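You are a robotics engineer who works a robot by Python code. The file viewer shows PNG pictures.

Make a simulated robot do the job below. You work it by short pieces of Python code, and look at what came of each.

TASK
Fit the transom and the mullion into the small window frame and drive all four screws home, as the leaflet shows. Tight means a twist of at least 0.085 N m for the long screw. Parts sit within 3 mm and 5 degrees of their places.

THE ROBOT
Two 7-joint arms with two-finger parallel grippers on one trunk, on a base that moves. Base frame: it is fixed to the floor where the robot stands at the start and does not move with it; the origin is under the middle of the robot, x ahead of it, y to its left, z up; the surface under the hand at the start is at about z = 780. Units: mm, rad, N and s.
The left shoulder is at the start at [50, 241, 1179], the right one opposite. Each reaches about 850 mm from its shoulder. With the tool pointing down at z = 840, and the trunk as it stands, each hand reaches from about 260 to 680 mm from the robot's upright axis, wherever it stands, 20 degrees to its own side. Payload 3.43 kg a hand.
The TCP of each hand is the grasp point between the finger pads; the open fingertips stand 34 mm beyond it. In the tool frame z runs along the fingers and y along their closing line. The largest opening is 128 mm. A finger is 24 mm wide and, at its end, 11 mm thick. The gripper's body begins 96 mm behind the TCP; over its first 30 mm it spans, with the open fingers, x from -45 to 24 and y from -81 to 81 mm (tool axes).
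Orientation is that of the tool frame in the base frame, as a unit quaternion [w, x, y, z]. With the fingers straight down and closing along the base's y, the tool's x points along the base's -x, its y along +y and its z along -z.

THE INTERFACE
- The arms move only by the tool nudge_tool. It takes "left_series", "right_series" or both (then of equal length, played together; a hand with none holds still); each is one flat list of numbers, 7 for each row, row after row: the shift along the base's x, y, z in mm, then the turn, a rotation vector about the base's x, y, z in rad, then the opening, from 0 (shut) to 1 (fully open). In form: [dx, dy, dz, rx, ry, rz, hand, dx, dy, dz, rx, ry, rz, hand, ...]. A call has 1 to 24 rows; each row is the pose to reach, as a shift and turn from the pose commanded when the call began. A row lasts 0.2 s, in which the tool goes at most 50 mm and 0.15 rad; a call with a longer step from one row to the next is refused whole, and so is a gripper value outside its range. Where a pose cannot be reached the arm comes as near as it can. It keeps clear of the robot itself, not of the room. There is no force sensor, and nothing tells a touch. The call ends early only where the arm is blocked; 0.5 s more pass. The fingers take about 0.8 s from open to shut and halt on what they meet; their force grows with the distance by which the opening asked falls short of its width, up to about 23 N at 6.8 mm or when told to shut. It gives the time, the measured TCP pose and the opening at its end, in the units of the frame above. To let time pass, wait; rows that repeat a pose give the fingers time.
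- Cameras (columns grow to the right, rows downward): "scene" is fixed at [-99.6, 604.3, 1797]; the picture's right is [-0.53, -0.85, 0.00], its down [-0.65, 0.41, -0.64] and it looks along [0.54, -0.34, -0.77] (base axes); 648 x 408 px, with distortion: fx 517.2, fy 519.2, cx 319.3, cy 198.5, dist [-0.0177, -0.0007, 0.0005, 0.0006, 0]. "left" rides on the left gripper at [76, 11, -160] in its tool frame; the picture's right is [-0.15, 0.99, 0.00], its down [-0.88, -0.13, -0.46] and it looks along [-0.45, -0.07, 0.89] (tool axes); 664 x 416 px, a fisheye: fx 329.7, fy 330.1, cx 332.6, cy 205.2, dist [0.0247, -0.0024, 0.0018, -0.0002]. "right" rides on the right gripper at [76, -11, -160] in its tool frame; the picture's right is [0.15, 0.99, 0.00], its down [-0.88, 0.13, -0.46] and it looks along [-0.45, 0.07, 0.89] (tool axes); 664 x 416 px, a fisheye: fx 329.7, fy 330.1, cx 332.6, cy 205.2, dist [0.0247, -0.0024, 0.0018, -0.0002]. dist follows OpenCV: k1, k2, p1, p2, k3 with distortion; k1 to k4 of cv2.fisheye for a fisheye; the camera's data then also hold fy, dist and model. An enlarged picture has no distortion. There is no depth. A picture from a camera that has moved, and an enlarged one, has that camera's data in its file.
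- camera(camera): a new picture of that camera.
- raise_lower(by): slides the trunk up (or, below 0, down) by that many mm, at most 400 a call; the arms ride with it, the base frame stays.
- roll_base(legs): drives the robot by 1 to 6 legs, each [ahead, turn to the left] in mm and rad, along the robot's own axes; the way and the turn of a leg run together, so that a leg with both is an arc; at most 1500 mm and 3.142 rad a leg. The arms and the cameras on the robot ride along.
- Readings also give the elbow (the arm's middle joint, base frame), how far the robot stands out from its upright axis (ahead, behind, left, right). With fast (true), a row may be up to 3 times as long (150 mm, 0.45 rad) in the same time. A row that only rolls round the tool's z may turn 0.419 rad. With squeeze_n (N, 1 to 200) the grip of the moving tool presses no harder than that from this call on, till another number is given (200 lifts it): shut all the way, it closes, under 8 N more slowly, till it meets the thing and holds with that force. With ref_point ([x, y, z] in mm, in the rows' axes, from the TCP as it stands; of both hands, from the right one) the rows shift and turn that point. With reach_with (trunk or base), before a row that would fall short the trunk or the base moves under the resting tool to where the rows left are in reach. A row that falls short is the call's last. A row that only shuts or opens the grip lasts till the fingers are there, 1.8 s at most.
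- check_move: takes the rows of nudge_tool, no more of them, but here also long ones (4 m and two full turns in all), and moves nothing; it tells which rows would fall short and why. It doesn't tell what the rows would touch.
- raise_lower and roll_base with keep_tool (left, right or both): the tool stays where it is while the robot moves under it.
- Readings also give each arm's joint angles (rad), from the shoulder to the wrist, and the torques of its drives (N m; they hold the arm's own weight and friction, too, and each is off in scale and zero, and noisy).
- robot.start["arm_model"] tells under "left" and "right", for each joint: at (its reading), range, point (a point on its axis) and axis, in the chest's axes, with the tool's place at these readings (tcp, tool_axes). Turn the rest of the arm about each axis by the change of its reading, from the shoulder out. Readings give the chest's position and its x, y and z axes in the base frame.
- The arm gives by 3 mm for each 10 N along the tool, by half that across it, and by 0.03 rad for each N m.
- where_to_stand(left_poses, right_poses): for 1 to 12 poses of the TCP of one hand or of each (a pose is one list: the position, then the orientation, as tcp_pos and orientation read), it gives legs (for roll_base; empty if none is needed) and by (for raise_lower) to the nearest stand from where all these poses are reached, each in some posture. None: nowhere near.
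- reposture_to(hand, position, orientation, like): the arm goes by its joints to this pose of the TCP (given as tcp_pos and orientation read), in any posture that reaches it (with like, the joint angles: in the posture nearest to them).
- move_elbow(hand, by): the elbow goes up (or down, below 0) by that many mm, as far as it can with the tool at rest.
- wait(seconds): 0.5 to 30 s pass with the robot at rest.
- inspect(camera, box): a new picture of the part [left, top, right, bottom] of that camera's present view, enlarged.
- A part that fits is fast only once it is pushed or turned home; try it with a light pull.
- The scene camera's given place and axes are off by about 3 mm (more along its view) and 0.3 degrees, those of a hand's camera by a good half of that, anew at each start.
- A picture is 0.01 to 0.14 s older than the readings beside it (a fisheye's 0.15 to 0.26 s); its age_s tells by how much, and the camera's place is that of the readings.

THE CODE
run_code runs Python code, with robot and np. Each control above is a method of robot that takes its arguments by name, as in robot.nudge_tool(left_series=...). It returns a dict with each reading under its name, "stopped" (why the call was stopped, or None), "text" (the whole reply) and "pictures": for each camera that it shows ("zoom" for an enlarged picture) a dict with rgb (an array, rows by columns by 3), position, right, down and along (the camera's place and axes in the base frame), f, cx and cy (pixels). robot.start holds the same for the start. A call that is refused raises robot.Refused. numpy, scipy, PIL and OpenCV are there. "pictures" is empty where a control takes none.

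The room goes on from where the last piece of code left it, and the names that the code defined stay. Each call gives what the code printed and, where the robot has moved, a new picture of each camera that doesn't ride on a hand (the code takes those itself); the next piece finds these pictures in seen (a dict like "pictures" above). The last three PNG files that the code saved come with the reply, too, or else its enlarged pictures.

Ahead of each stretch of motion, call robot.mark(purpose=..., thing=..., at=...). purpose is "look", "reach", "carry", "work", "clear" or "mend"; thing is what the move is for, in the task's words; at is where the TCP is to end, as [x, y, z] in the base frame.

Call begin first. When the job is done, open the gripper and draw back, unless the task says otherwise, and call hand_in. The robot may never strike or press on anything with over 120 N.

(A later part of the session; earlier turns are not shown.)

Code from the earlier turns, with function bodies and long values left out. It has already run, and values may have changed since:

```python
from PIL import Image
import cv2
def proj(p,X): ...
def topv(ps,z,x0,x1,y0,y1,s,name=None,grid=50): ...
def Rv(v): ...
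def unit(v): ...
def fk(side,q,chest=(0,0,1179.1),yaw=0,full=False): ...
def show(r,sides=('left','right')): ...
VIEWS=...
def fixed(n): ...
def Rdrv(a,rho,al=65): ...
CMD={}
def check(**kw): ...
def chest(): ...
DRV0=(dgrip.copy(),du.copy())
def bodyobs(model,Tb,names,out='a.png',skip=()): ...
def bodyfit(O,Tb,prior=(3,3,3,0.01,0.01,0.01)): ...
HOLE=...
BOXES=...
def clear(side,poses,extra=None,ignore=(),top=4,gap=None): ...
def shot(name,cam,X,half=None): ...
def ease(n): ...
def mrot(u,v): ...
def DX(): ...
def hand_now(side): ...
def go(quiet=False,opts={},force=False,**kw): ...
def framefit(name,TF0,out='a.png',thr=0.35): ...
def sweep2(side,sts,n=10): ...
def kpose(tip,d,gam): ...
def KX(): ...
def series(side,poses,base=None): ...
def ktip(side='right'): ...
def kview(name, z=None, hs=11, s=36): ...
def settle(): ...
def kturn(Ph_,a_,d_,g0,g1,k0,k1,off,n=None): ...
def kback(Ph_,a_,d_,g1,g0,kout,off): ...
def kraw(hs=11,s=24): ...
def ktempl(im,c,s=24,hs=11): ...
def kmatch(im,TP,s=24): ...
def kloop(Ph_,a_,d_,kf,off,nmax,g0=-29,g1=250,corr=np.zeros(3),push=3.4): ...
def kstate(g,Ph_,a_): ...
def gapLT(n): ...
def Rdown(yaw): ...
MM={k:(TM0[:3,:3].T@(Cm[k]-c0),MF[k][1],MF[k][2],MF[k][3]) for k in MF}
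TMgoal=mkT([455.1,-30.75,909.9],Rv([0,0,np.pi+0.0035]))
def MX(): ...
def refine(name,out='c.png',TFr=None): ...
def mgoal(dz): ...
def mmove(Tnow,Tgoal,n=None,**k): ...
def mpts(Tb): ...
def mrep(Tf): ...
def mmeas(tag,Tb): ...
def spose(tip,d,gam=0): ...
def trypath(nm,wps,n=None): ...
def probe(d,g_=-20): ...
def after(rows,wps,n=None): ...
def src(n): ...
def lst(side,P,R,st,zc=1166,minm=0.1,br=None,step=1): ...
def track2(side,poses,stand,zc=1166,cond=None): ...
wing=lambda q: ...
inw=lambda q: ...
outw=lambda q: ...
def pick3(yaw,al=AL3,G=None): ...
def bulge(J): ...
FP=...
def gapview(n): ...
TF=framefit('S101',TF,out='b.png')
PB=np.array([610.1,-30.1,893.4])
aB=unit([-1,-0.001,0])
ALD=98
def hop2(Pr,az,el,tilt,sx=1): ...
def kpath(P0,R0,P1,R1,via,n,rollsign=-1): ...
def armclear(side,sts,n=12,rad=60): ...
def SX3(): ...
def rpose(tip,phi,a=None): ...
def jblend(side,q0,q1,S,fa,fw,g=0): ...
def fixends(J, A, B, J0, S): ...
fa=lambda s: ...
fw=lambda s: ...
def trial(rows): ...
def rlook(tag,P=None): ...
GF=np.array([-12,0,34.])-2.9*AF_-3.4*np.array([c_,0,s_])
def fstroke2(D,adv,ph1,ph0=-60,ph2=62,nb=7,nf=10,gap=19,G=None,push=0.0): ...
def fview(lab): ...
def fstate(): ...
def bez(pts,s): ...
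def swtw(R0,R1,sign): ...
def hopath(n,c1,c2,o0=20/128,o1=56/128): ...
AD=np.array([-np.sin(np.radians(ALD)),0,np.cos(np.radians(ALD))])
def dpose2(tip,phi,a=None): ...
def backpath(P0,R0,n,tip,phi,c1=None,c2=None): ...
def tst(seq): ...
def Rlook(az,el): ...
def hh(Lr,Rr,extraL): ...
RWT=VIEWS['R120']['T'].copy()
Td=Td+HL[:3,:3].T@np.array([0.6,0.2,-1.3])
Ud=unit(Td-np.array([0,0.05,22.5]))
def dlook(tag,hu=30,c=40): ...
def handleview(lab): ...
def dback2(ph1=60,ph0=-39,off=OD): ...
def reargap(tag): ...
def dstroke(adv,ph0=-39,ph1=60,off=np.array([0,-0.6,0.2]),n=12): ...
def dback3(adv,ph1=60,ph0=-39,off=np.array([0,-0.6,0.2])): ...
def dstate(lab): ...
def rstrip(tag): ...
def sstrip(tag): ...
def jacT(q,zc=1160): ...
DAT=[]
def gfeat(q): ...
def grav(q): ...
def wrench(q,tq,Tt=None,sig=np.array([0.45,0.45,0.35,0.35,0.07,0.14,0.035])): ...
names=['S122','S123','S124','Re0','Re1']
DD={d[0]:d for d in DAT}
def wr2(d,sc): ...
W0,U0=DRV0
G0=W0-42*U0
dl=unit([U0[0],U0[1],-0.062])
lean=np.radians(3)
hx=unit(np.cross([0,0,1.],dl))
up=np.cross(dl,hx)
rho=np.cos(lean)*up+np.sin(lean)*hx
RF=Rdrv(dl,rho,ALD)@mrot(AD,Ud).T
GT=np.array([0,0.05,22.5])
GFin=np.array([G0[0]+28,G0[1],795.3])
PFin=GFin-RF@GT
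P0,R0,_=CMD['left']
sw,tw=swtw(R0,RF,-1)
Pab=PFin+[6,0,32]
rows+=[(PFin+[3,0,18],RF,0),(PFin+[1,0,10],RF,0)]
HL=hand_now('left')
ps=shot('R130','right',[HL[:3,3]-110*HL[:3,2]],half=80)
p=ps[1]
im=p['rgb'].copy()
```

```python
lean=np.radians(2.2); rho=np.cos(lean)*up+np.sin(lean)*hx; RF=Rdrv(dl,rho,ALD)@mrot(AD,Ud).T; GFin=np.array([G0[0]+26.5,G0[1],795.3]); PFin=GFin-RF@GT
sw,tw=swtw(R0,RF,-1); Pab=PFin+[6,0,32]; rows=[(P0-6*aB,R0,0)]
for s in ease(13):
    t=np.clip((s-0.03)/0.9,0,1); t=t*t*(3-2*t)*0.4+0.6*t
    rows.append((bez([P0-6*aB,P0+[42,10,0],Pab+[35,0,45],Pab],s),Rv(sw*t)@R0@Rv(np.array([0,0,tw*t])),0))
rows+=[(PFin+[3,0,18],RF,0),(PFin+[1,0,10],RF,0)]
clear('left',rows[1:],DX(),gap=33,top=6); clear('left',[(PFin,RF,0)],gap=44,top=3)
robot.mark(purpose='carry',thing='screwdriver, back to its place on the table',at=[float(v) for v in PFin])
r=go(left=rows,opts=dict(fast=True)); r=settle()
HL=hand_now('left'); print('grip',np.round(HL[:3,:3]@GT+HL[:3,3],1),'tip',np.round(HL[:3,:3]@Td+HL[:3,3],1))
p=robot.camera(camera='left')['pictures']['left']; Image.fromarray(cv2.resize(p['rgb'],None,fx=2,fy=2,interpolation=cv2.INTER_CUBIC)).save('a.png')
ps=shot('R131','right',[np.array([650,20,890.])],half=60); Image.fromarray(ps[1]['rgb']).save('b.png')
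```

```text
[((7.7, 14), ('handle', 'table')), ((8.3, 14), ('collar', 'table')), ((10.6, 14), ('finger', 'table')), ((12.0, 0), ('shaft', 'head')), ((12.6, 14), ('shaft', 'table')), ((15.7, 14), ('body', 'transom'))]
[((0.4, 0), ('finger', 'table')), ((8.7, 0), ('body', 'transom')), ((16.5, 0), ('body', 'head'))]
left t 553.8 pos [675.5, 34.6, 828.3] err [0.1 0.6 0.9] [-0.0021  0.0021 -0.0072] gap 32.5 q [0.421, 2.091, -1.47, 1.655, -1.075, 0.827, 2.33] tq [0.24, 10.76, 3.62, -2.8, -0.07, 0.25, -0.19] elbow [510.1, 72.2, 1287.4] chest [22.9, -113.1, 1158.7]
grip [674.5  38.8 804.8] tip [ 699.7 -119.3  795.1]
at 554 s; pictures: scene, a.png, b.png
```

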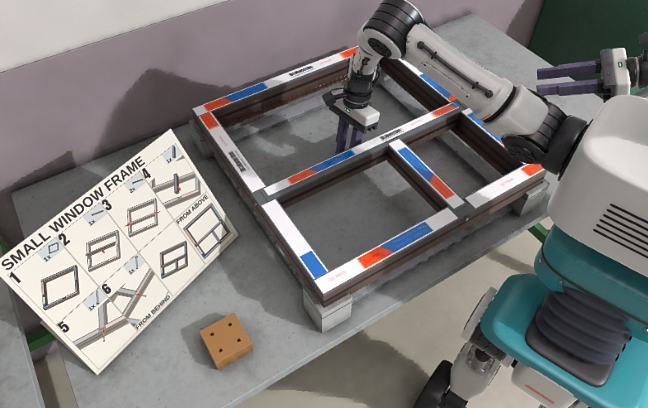

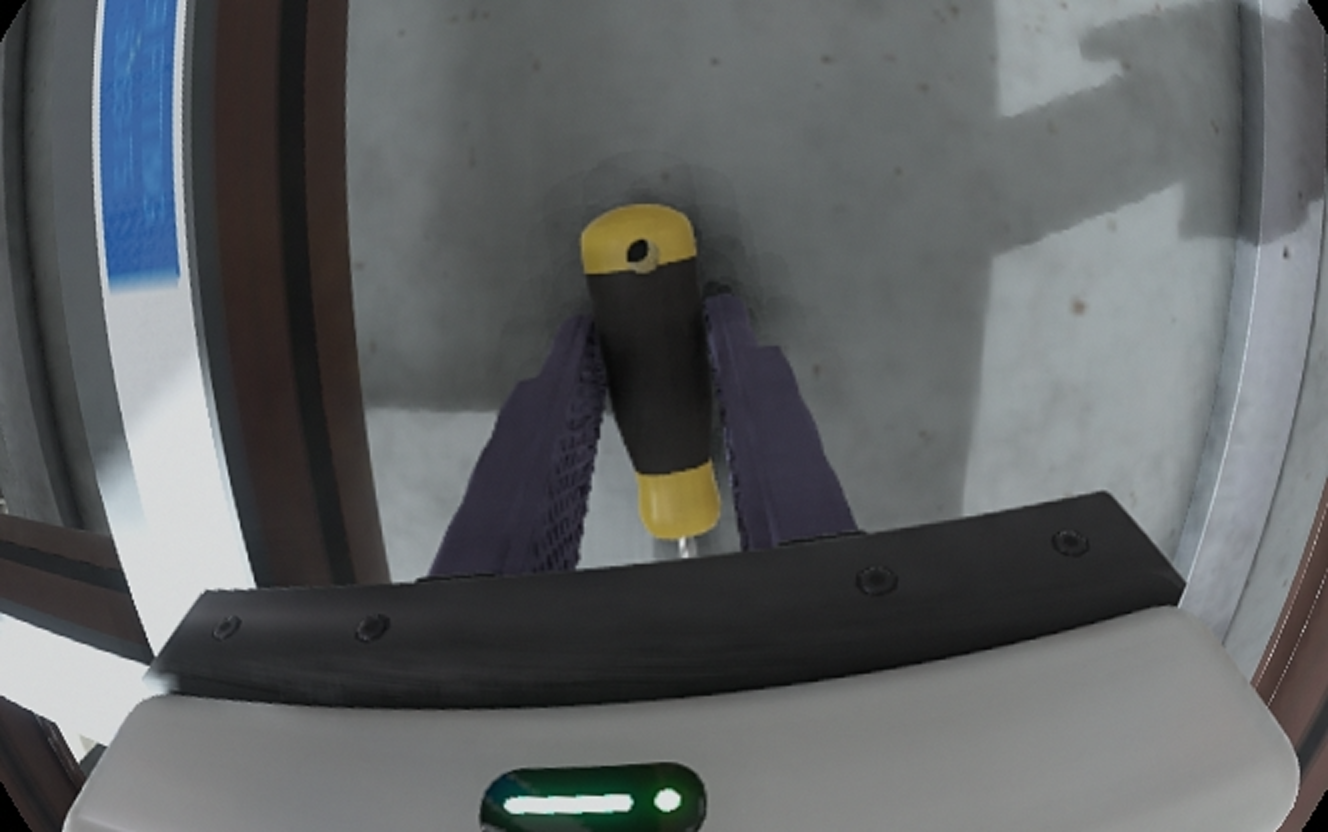

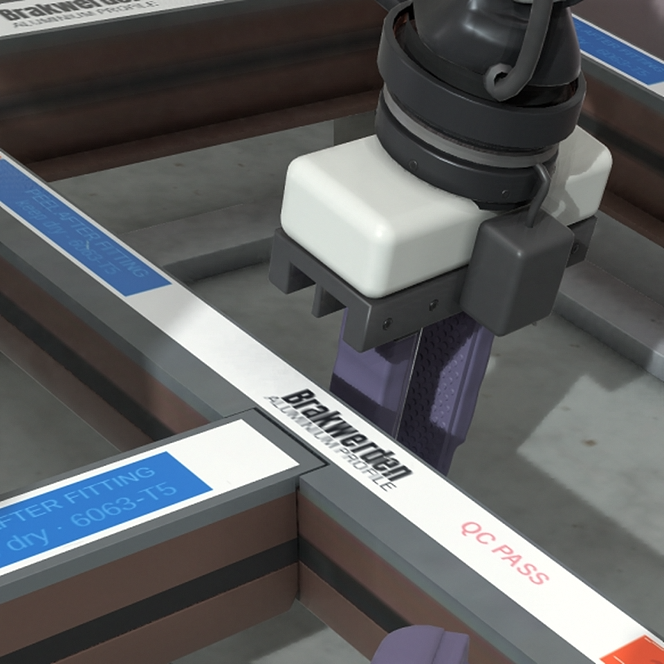

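```python
rows=[(PFin+[0.3,0,3.5],RF,0),(PFin+[0,0,-0.3],RF,0),(PFin+[0,0,-0.8],RF,0)]
robot.mark(purpose='carry',thing='screwdriver, back to its place on the table',at=[float(v) for v in rows[-1][0]])
r=go(left=rows); HL=hand_now('left'); print('grip',np.round(HL[:3,:3]@GT+HL[:3,3],1),'tip',np.round(HL[:3,:3]@Td+HL[:3,3],1))
q=np.array(r['left_joint angles']); print('torque residual',np.round(np.array(r['left_joint torques'])-grav(q),2))
c,h=chest(); P,R,pts,axs=fk('left',q,c,h,True); JT=np.array([np.cross(axs[i],P+R@GT-pts[i])/1000 for i in range(7)]); print('force',np.round(np.linalg.lstsq(JT,np.array(r['left_joint torques'])-grav(q),rcond=None)[0],1))
```

```text
left t 555.1 pos [676.4, 36.1, 817.8] err [2.  2.1 1.2] [-0.0019 -0.0008 -0.0075] gap 32.5 q [0.414, 2.068, -1.48, 1.646, -1.079, 0.806, 2.335] tq [-0.24, 10.29, 3.42, -1.86, -0.22, -0.2, -0.1] elbow [513.7, 67.4, 1281.4] chest [22.4, -113.2, 1158.7]
grip [674.2  39.4 794.7] tip [ 699.5 -118.7  784.9]
torque residual [-0.18 -0.17 -0.02  0.04  0.02 -0.33  0.05]
force [ 0.4  0.1 -0.9]
at 555 s; pictures: scene
```

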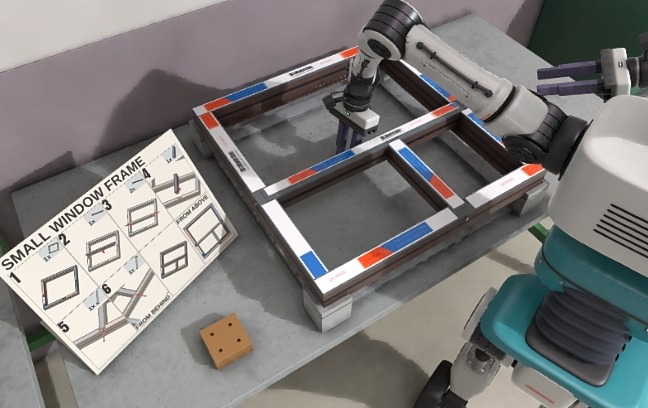

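```python
P,R,_=CMD['left']; o=45/128
rows=[(P+[0,0,0.8],R,0.0)][:0]+[(P,R,o)]+[(P+np.array(d,float),R,o) for d in ([0.5,0,8],[2,0,32],[5,0,72],[8,2,115],[10,4,150],[10,5,165])]
clear('left',rows,top=3)
robot.mark(purpose='clear',thing='screwdriver',at=[float(v) for v in rows[-1][0]])
r=go(left=rows); r=settle()
p=robot.camera(camera='left')['pictures']['left']; Image.fromarray(cv2.resize(p['rgb'],None,fx=2,fy=2,interpolation=cv2.INTER_CUBIC)).save('a.png')
ps=shot('L132','left',[PB,np.array([675,30,795.]),np.array([690,-60,790.])],half=50)
im=topv(ps,793,600,740,-140,110,4,grid=20)
for k in (-89,119):
    X=W0+k*U0; cv2.drawMarker(im,(int((110-X[1])*4),int((740-X[0])*4)),(255,0,255),cv2.MARKER_CROSS,14,2)
Image.fromarray(im).save('b.png')
u,v=proj(ps[0],PB); Image.fromarray(robot.inspect(camera='left',box=[int(u-20),int(v-14),int(u+20),int(v+14)])['pictures']['zoom']['rgb']).save('c.png')
```

```text
[((-0.4, 0), ('finger', 'table')), ((8.2, 0), ('body', 'transom')), ((15.9, 0), ('body', 'head'))]
left t 557.7 pos [684.3, 40.4, 981.8] err [-0.1  1.4  0.2] [-0.0019 -0.0008 -0.0075] gap 44.7 q [0.473, 2.386, -1.274, 1.651, -0.944, 1.183, 2.175] tq [-1.17, 9.14, 4.68, -3.75, -0.22, 0.13, -0.11] elbow [447.1, 86.7, 1353.1] chest [22.2, -112.7, 1159.9]
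at 558 s; pictures: scene, a.png, b.png, c.png
```

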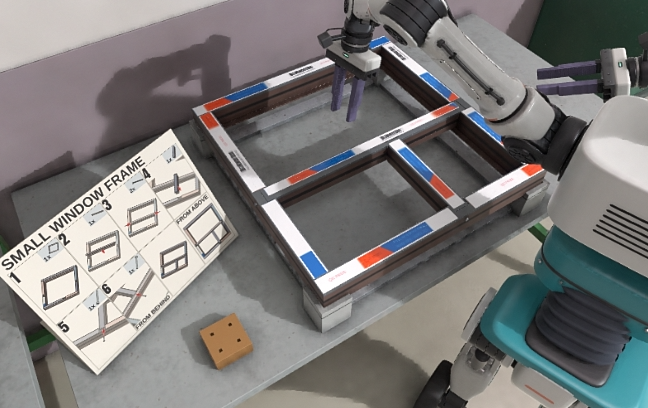

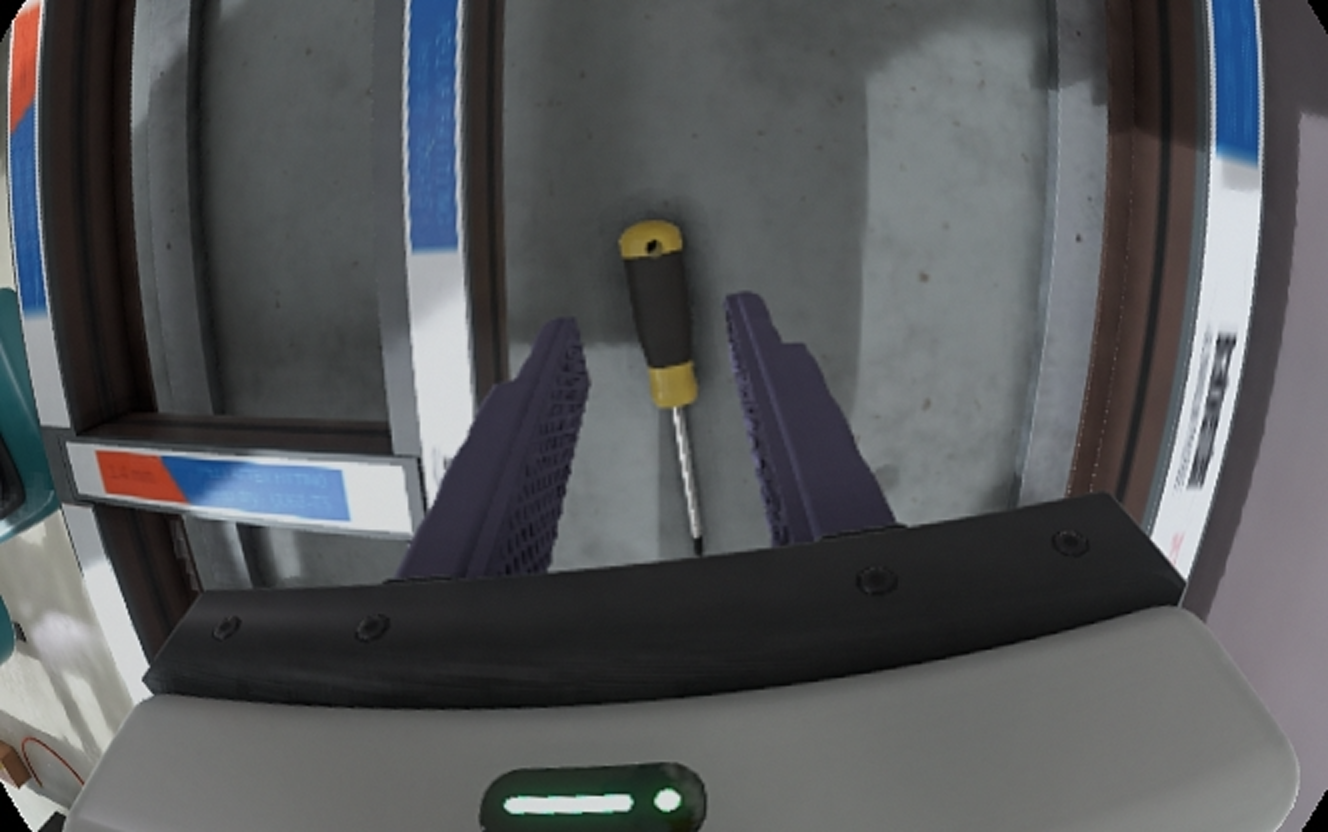

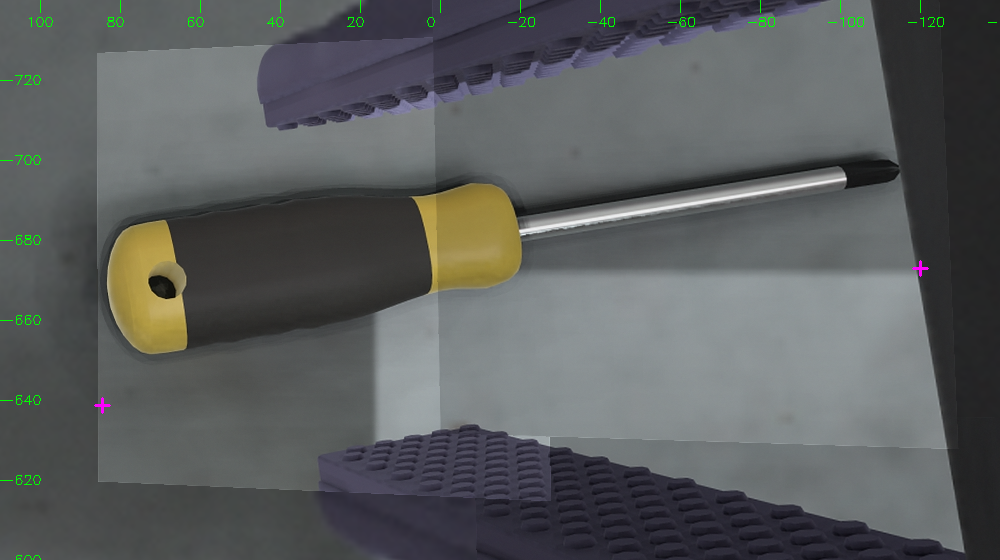

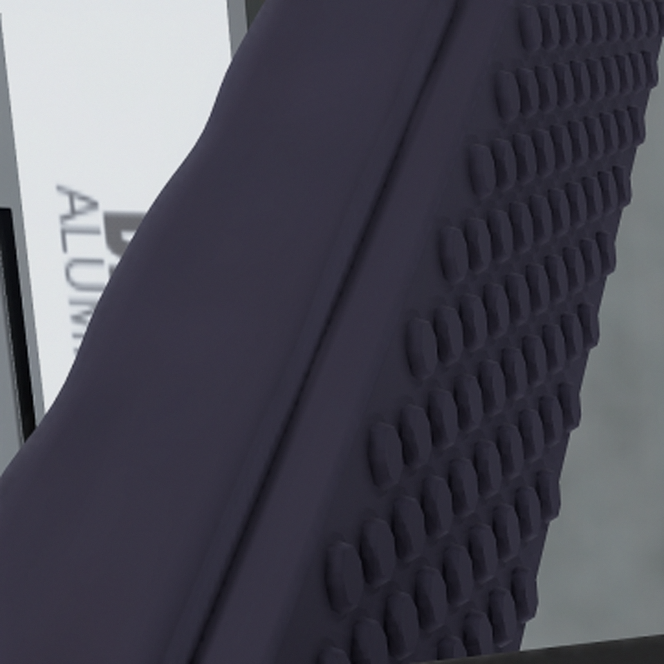

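```python
P,R,_=CMD['left']; Pe=P+np.array([15,-60,80.])
rows=[(P+(Pe-P)*s,R,45/128+(1-45/128)*min(1,1.3*s)) for s in ease(4)]
robot.mark(purpose='clear',thing='window frame',at=[float(v) for v in Pe])
r=go(left=rows); r=settle(); show(r)
ps=shot('L133','left',[PB],half=14); Image.fromarray(ps[1]['rgb']).save('c.png')
# start against now, in the scene camera
s0=robot.start['pictures']['scene']['rgb']; s1=robot.camera(camera='scene')['pictures']['scene']['rgb']; a=s0.copy()
pc=fixed('S102')[0]
for k in (-89,119):
    u,v=proj(pc,W0+k*U0); cv2.drawMarker(a,(int(round(u)),int(round(v))),(255,0,255),cv2.MARKER_CROSS,6,1)
Image.fromarray(cv2.resize(np.hstack([a,s1]),None,fx=1.5,fy=1.5,interpolation=cv2.INTER_CUBIC)).save('a.png')
pts_=[np.array(v,float) for v in ([589,320,905],[589,-262,905],[325,-31,905],[585,-31,905])]
ps=shot('S133','scene',pts_,half=26); Image.fromarray(np.vstack([np.hstack([p['rgb'] for p in ps[1:3]]),np.hstack([p['rgb'] for p in ps[3:5]])])).save('b.png')
```

```text
left t 559.5 pos [699.7, -21.0, 1060.7] err [ 0.3 -0.  -0.9] [-0.0001 -0.0051 -0.0051] gap 127.9 q [0.347, 2.405, -0.977, 1.531, -0.867, 1.408, 2.232] tq [1.07, 9.66, 5.01, -4.03, -0.12, 0.19, -0.14] elbow [451.5, 58.2, 1367.1] chest [23.0, -111.9, 1159.6]
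t 560.0 stopped None base [23.6, -112.9, -1.219] chest [22.9, -111.9, 1159.6]
left [699.5, -21.2, 1060.8] [-0.084, 0.651, 0.753, 0.05] gap 127.9 q [0.347, 2.405, -0.977, 1.531, -0.866, 1.408, 2.232] tq [1.06, 10.15, 4.65, -3.94, -0.21, 0.12, -0.14] elbow [451.2, 62.9, 1369.5]
right [413.6, -332.6, 1071.1] [-0.204, 0.765, 0.295, 0.536] gap 49.7 q [1.293, -0.086, -1.26, 1.372, -1.147, 0.838, -0.806] tq [13.22, -2.1, 7.81, 2.19, 0.54, -0.91, 0.13] elbow [-41.6, -506.8, 1083.4]
at 560 s; pictures: scene, c.png, a.png, b.png
```

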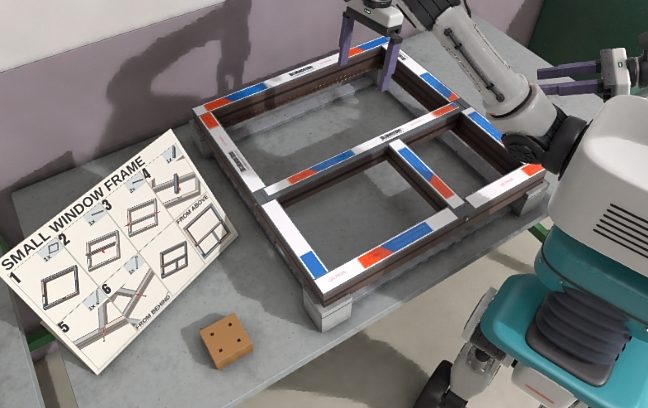

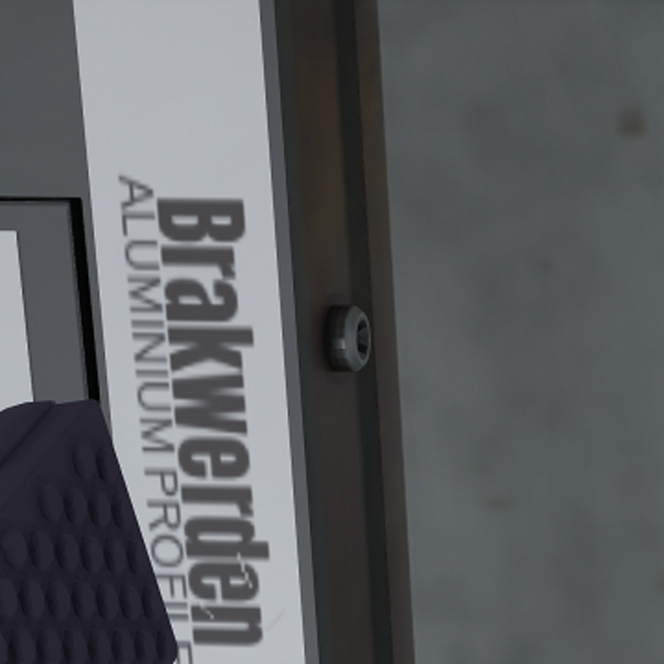

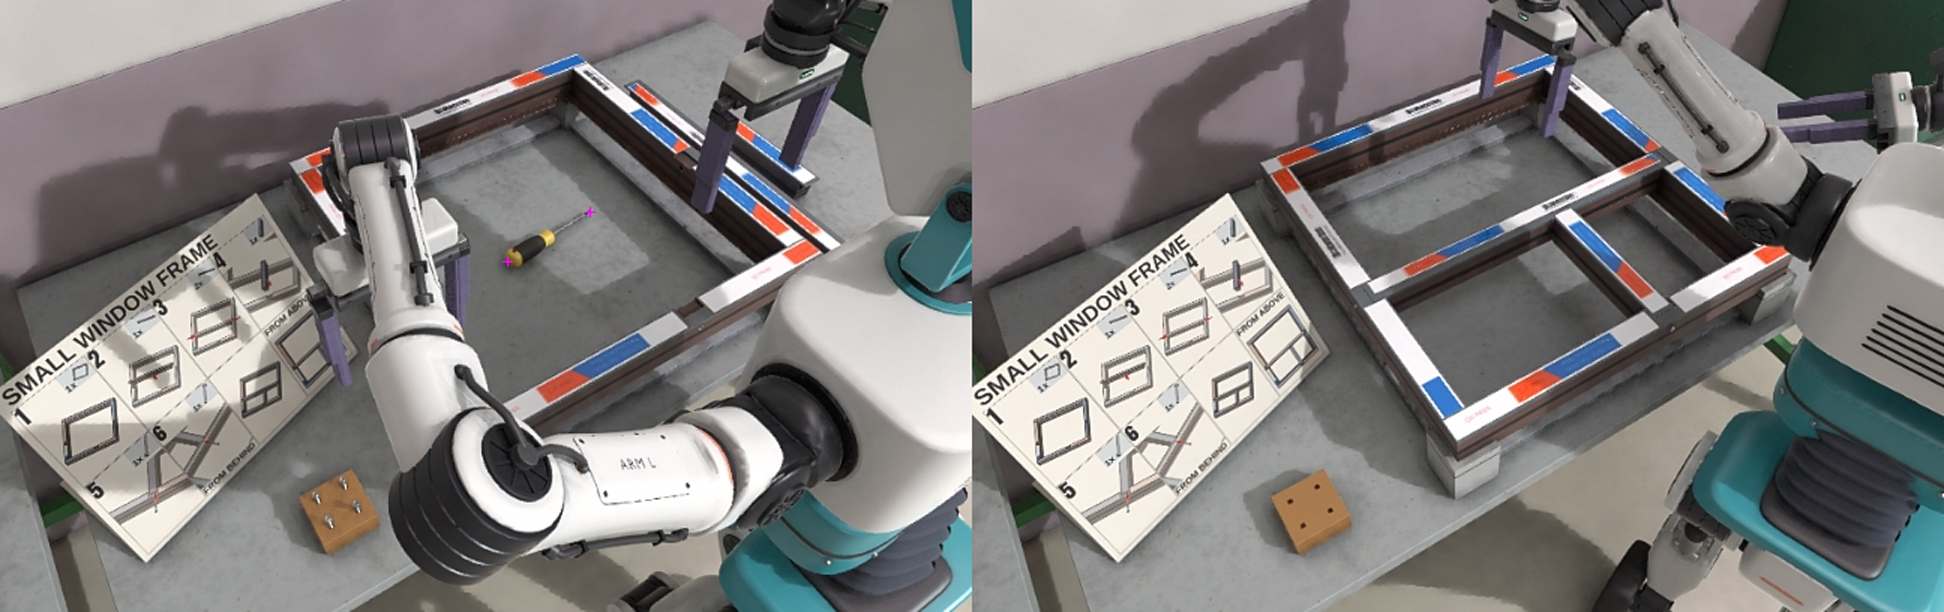

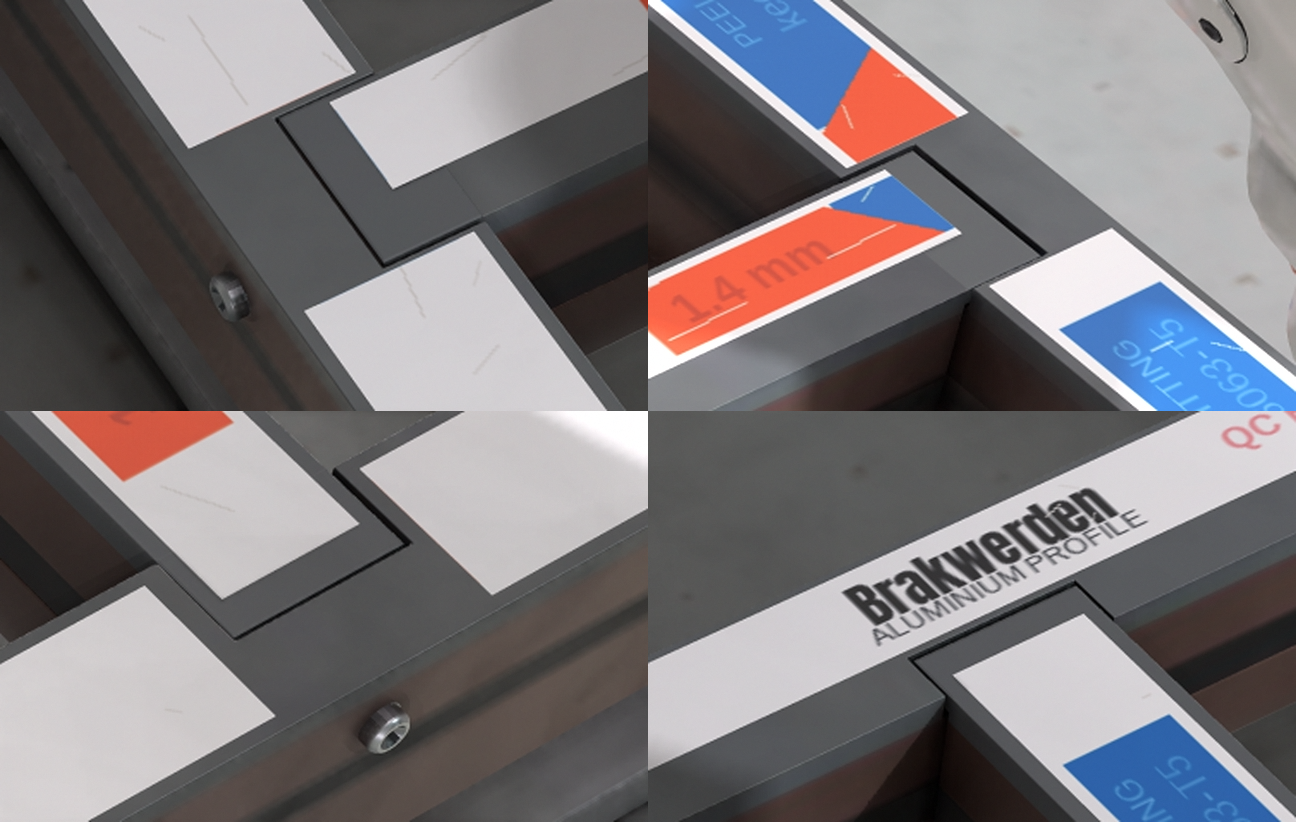

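```python
ps=shot('R134','right',[HOLE['right'][0]],half=16); Image.fromarray(ps[1]['rgb']).save('b.png')
shot('S134','scene',FP,half=40); TF=framefit('S134',TF,out='c.png')
shot('R135','right',mpts(TMgoal),half=34); VIEWS['R135']['T']=RWT.copy(); shot('S135','scene',mpts(TMgoal),half=36)
O=bodyobs(MM,TMgoal,['R135','S135'],'a.png'); mrep(bodyfit(O,TMgoal))
```

```text
dx,dy,yaw [0.8373 0.8925 0.0004] [('lW2', 0.07), ('rb1', 0.23), ('lW1', 0.09), ('fW1', 0.04), ('fW2', 0.05), ('lB1', 0.07), ('fW3', 0.05), ('lW4', 0.06), ('fW4', 0.03), ('fB1', 0.08), ('fR1', 0.08), ('fB2', 0.09), ('rW1', 0.23), ('fr2', 0.19), ('fR2', 0.08), ('fr1', 0.22), ('rW2', 0.21), ('lW3', 0.07), ('lR1', 0.05), ('rb2', 0.18)]
[('R135', 'W1', 0.17), ('R135', 'W2', 0.17), ('R135', 'B1', 0.29), ('R135', 'B2', 0.16), ('R135', 'R1', 0.04), ('R135', 'R2', 0.16), ('R135', 'W3', 0.24), ('R135', 'W4', 0.09), ('S135', 'W1', 0.14), ('S135', 'W2', 0.13), ('S135', 'B1', 0.28), ('S135', 'B2', 0.2), ('S135', 'R1', 0.17), ('S135', 'R2', 0.26), ('S135', 'W3', 0.14), ('S135', 'W4', 0.15)]
centre [0.3  0.39 0.01] rot [-0.0032 -0.0001 -0.0017] rear end [0.3  0.18 0.02] front end [0.3  0.59 0.  ]
at 560 s; pictures: b.png, c.png, a.png
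```

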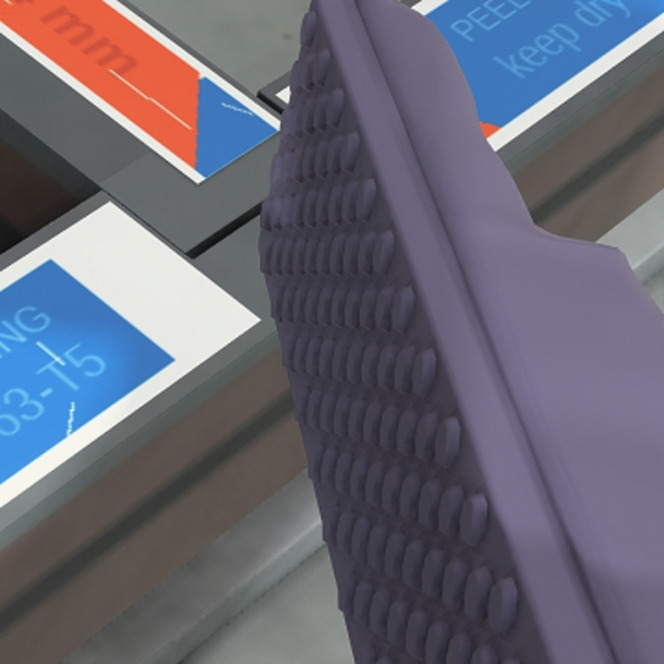

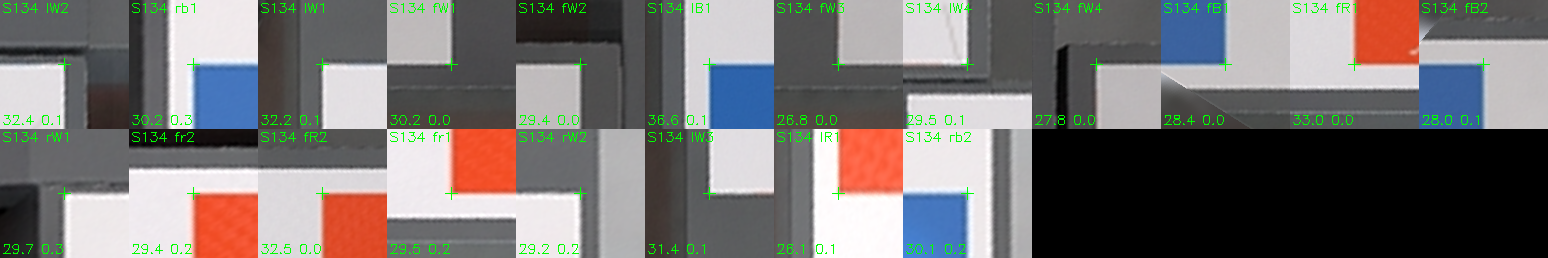

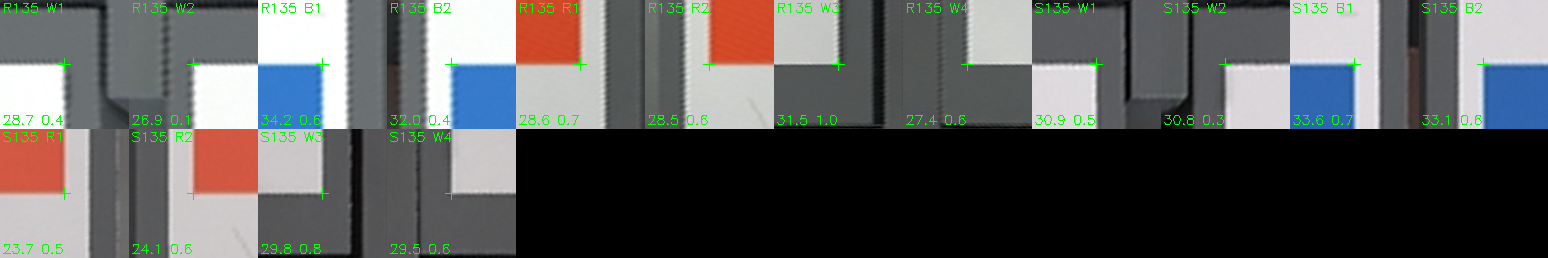

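Request:
hand_in()

```text
Handed in.
```

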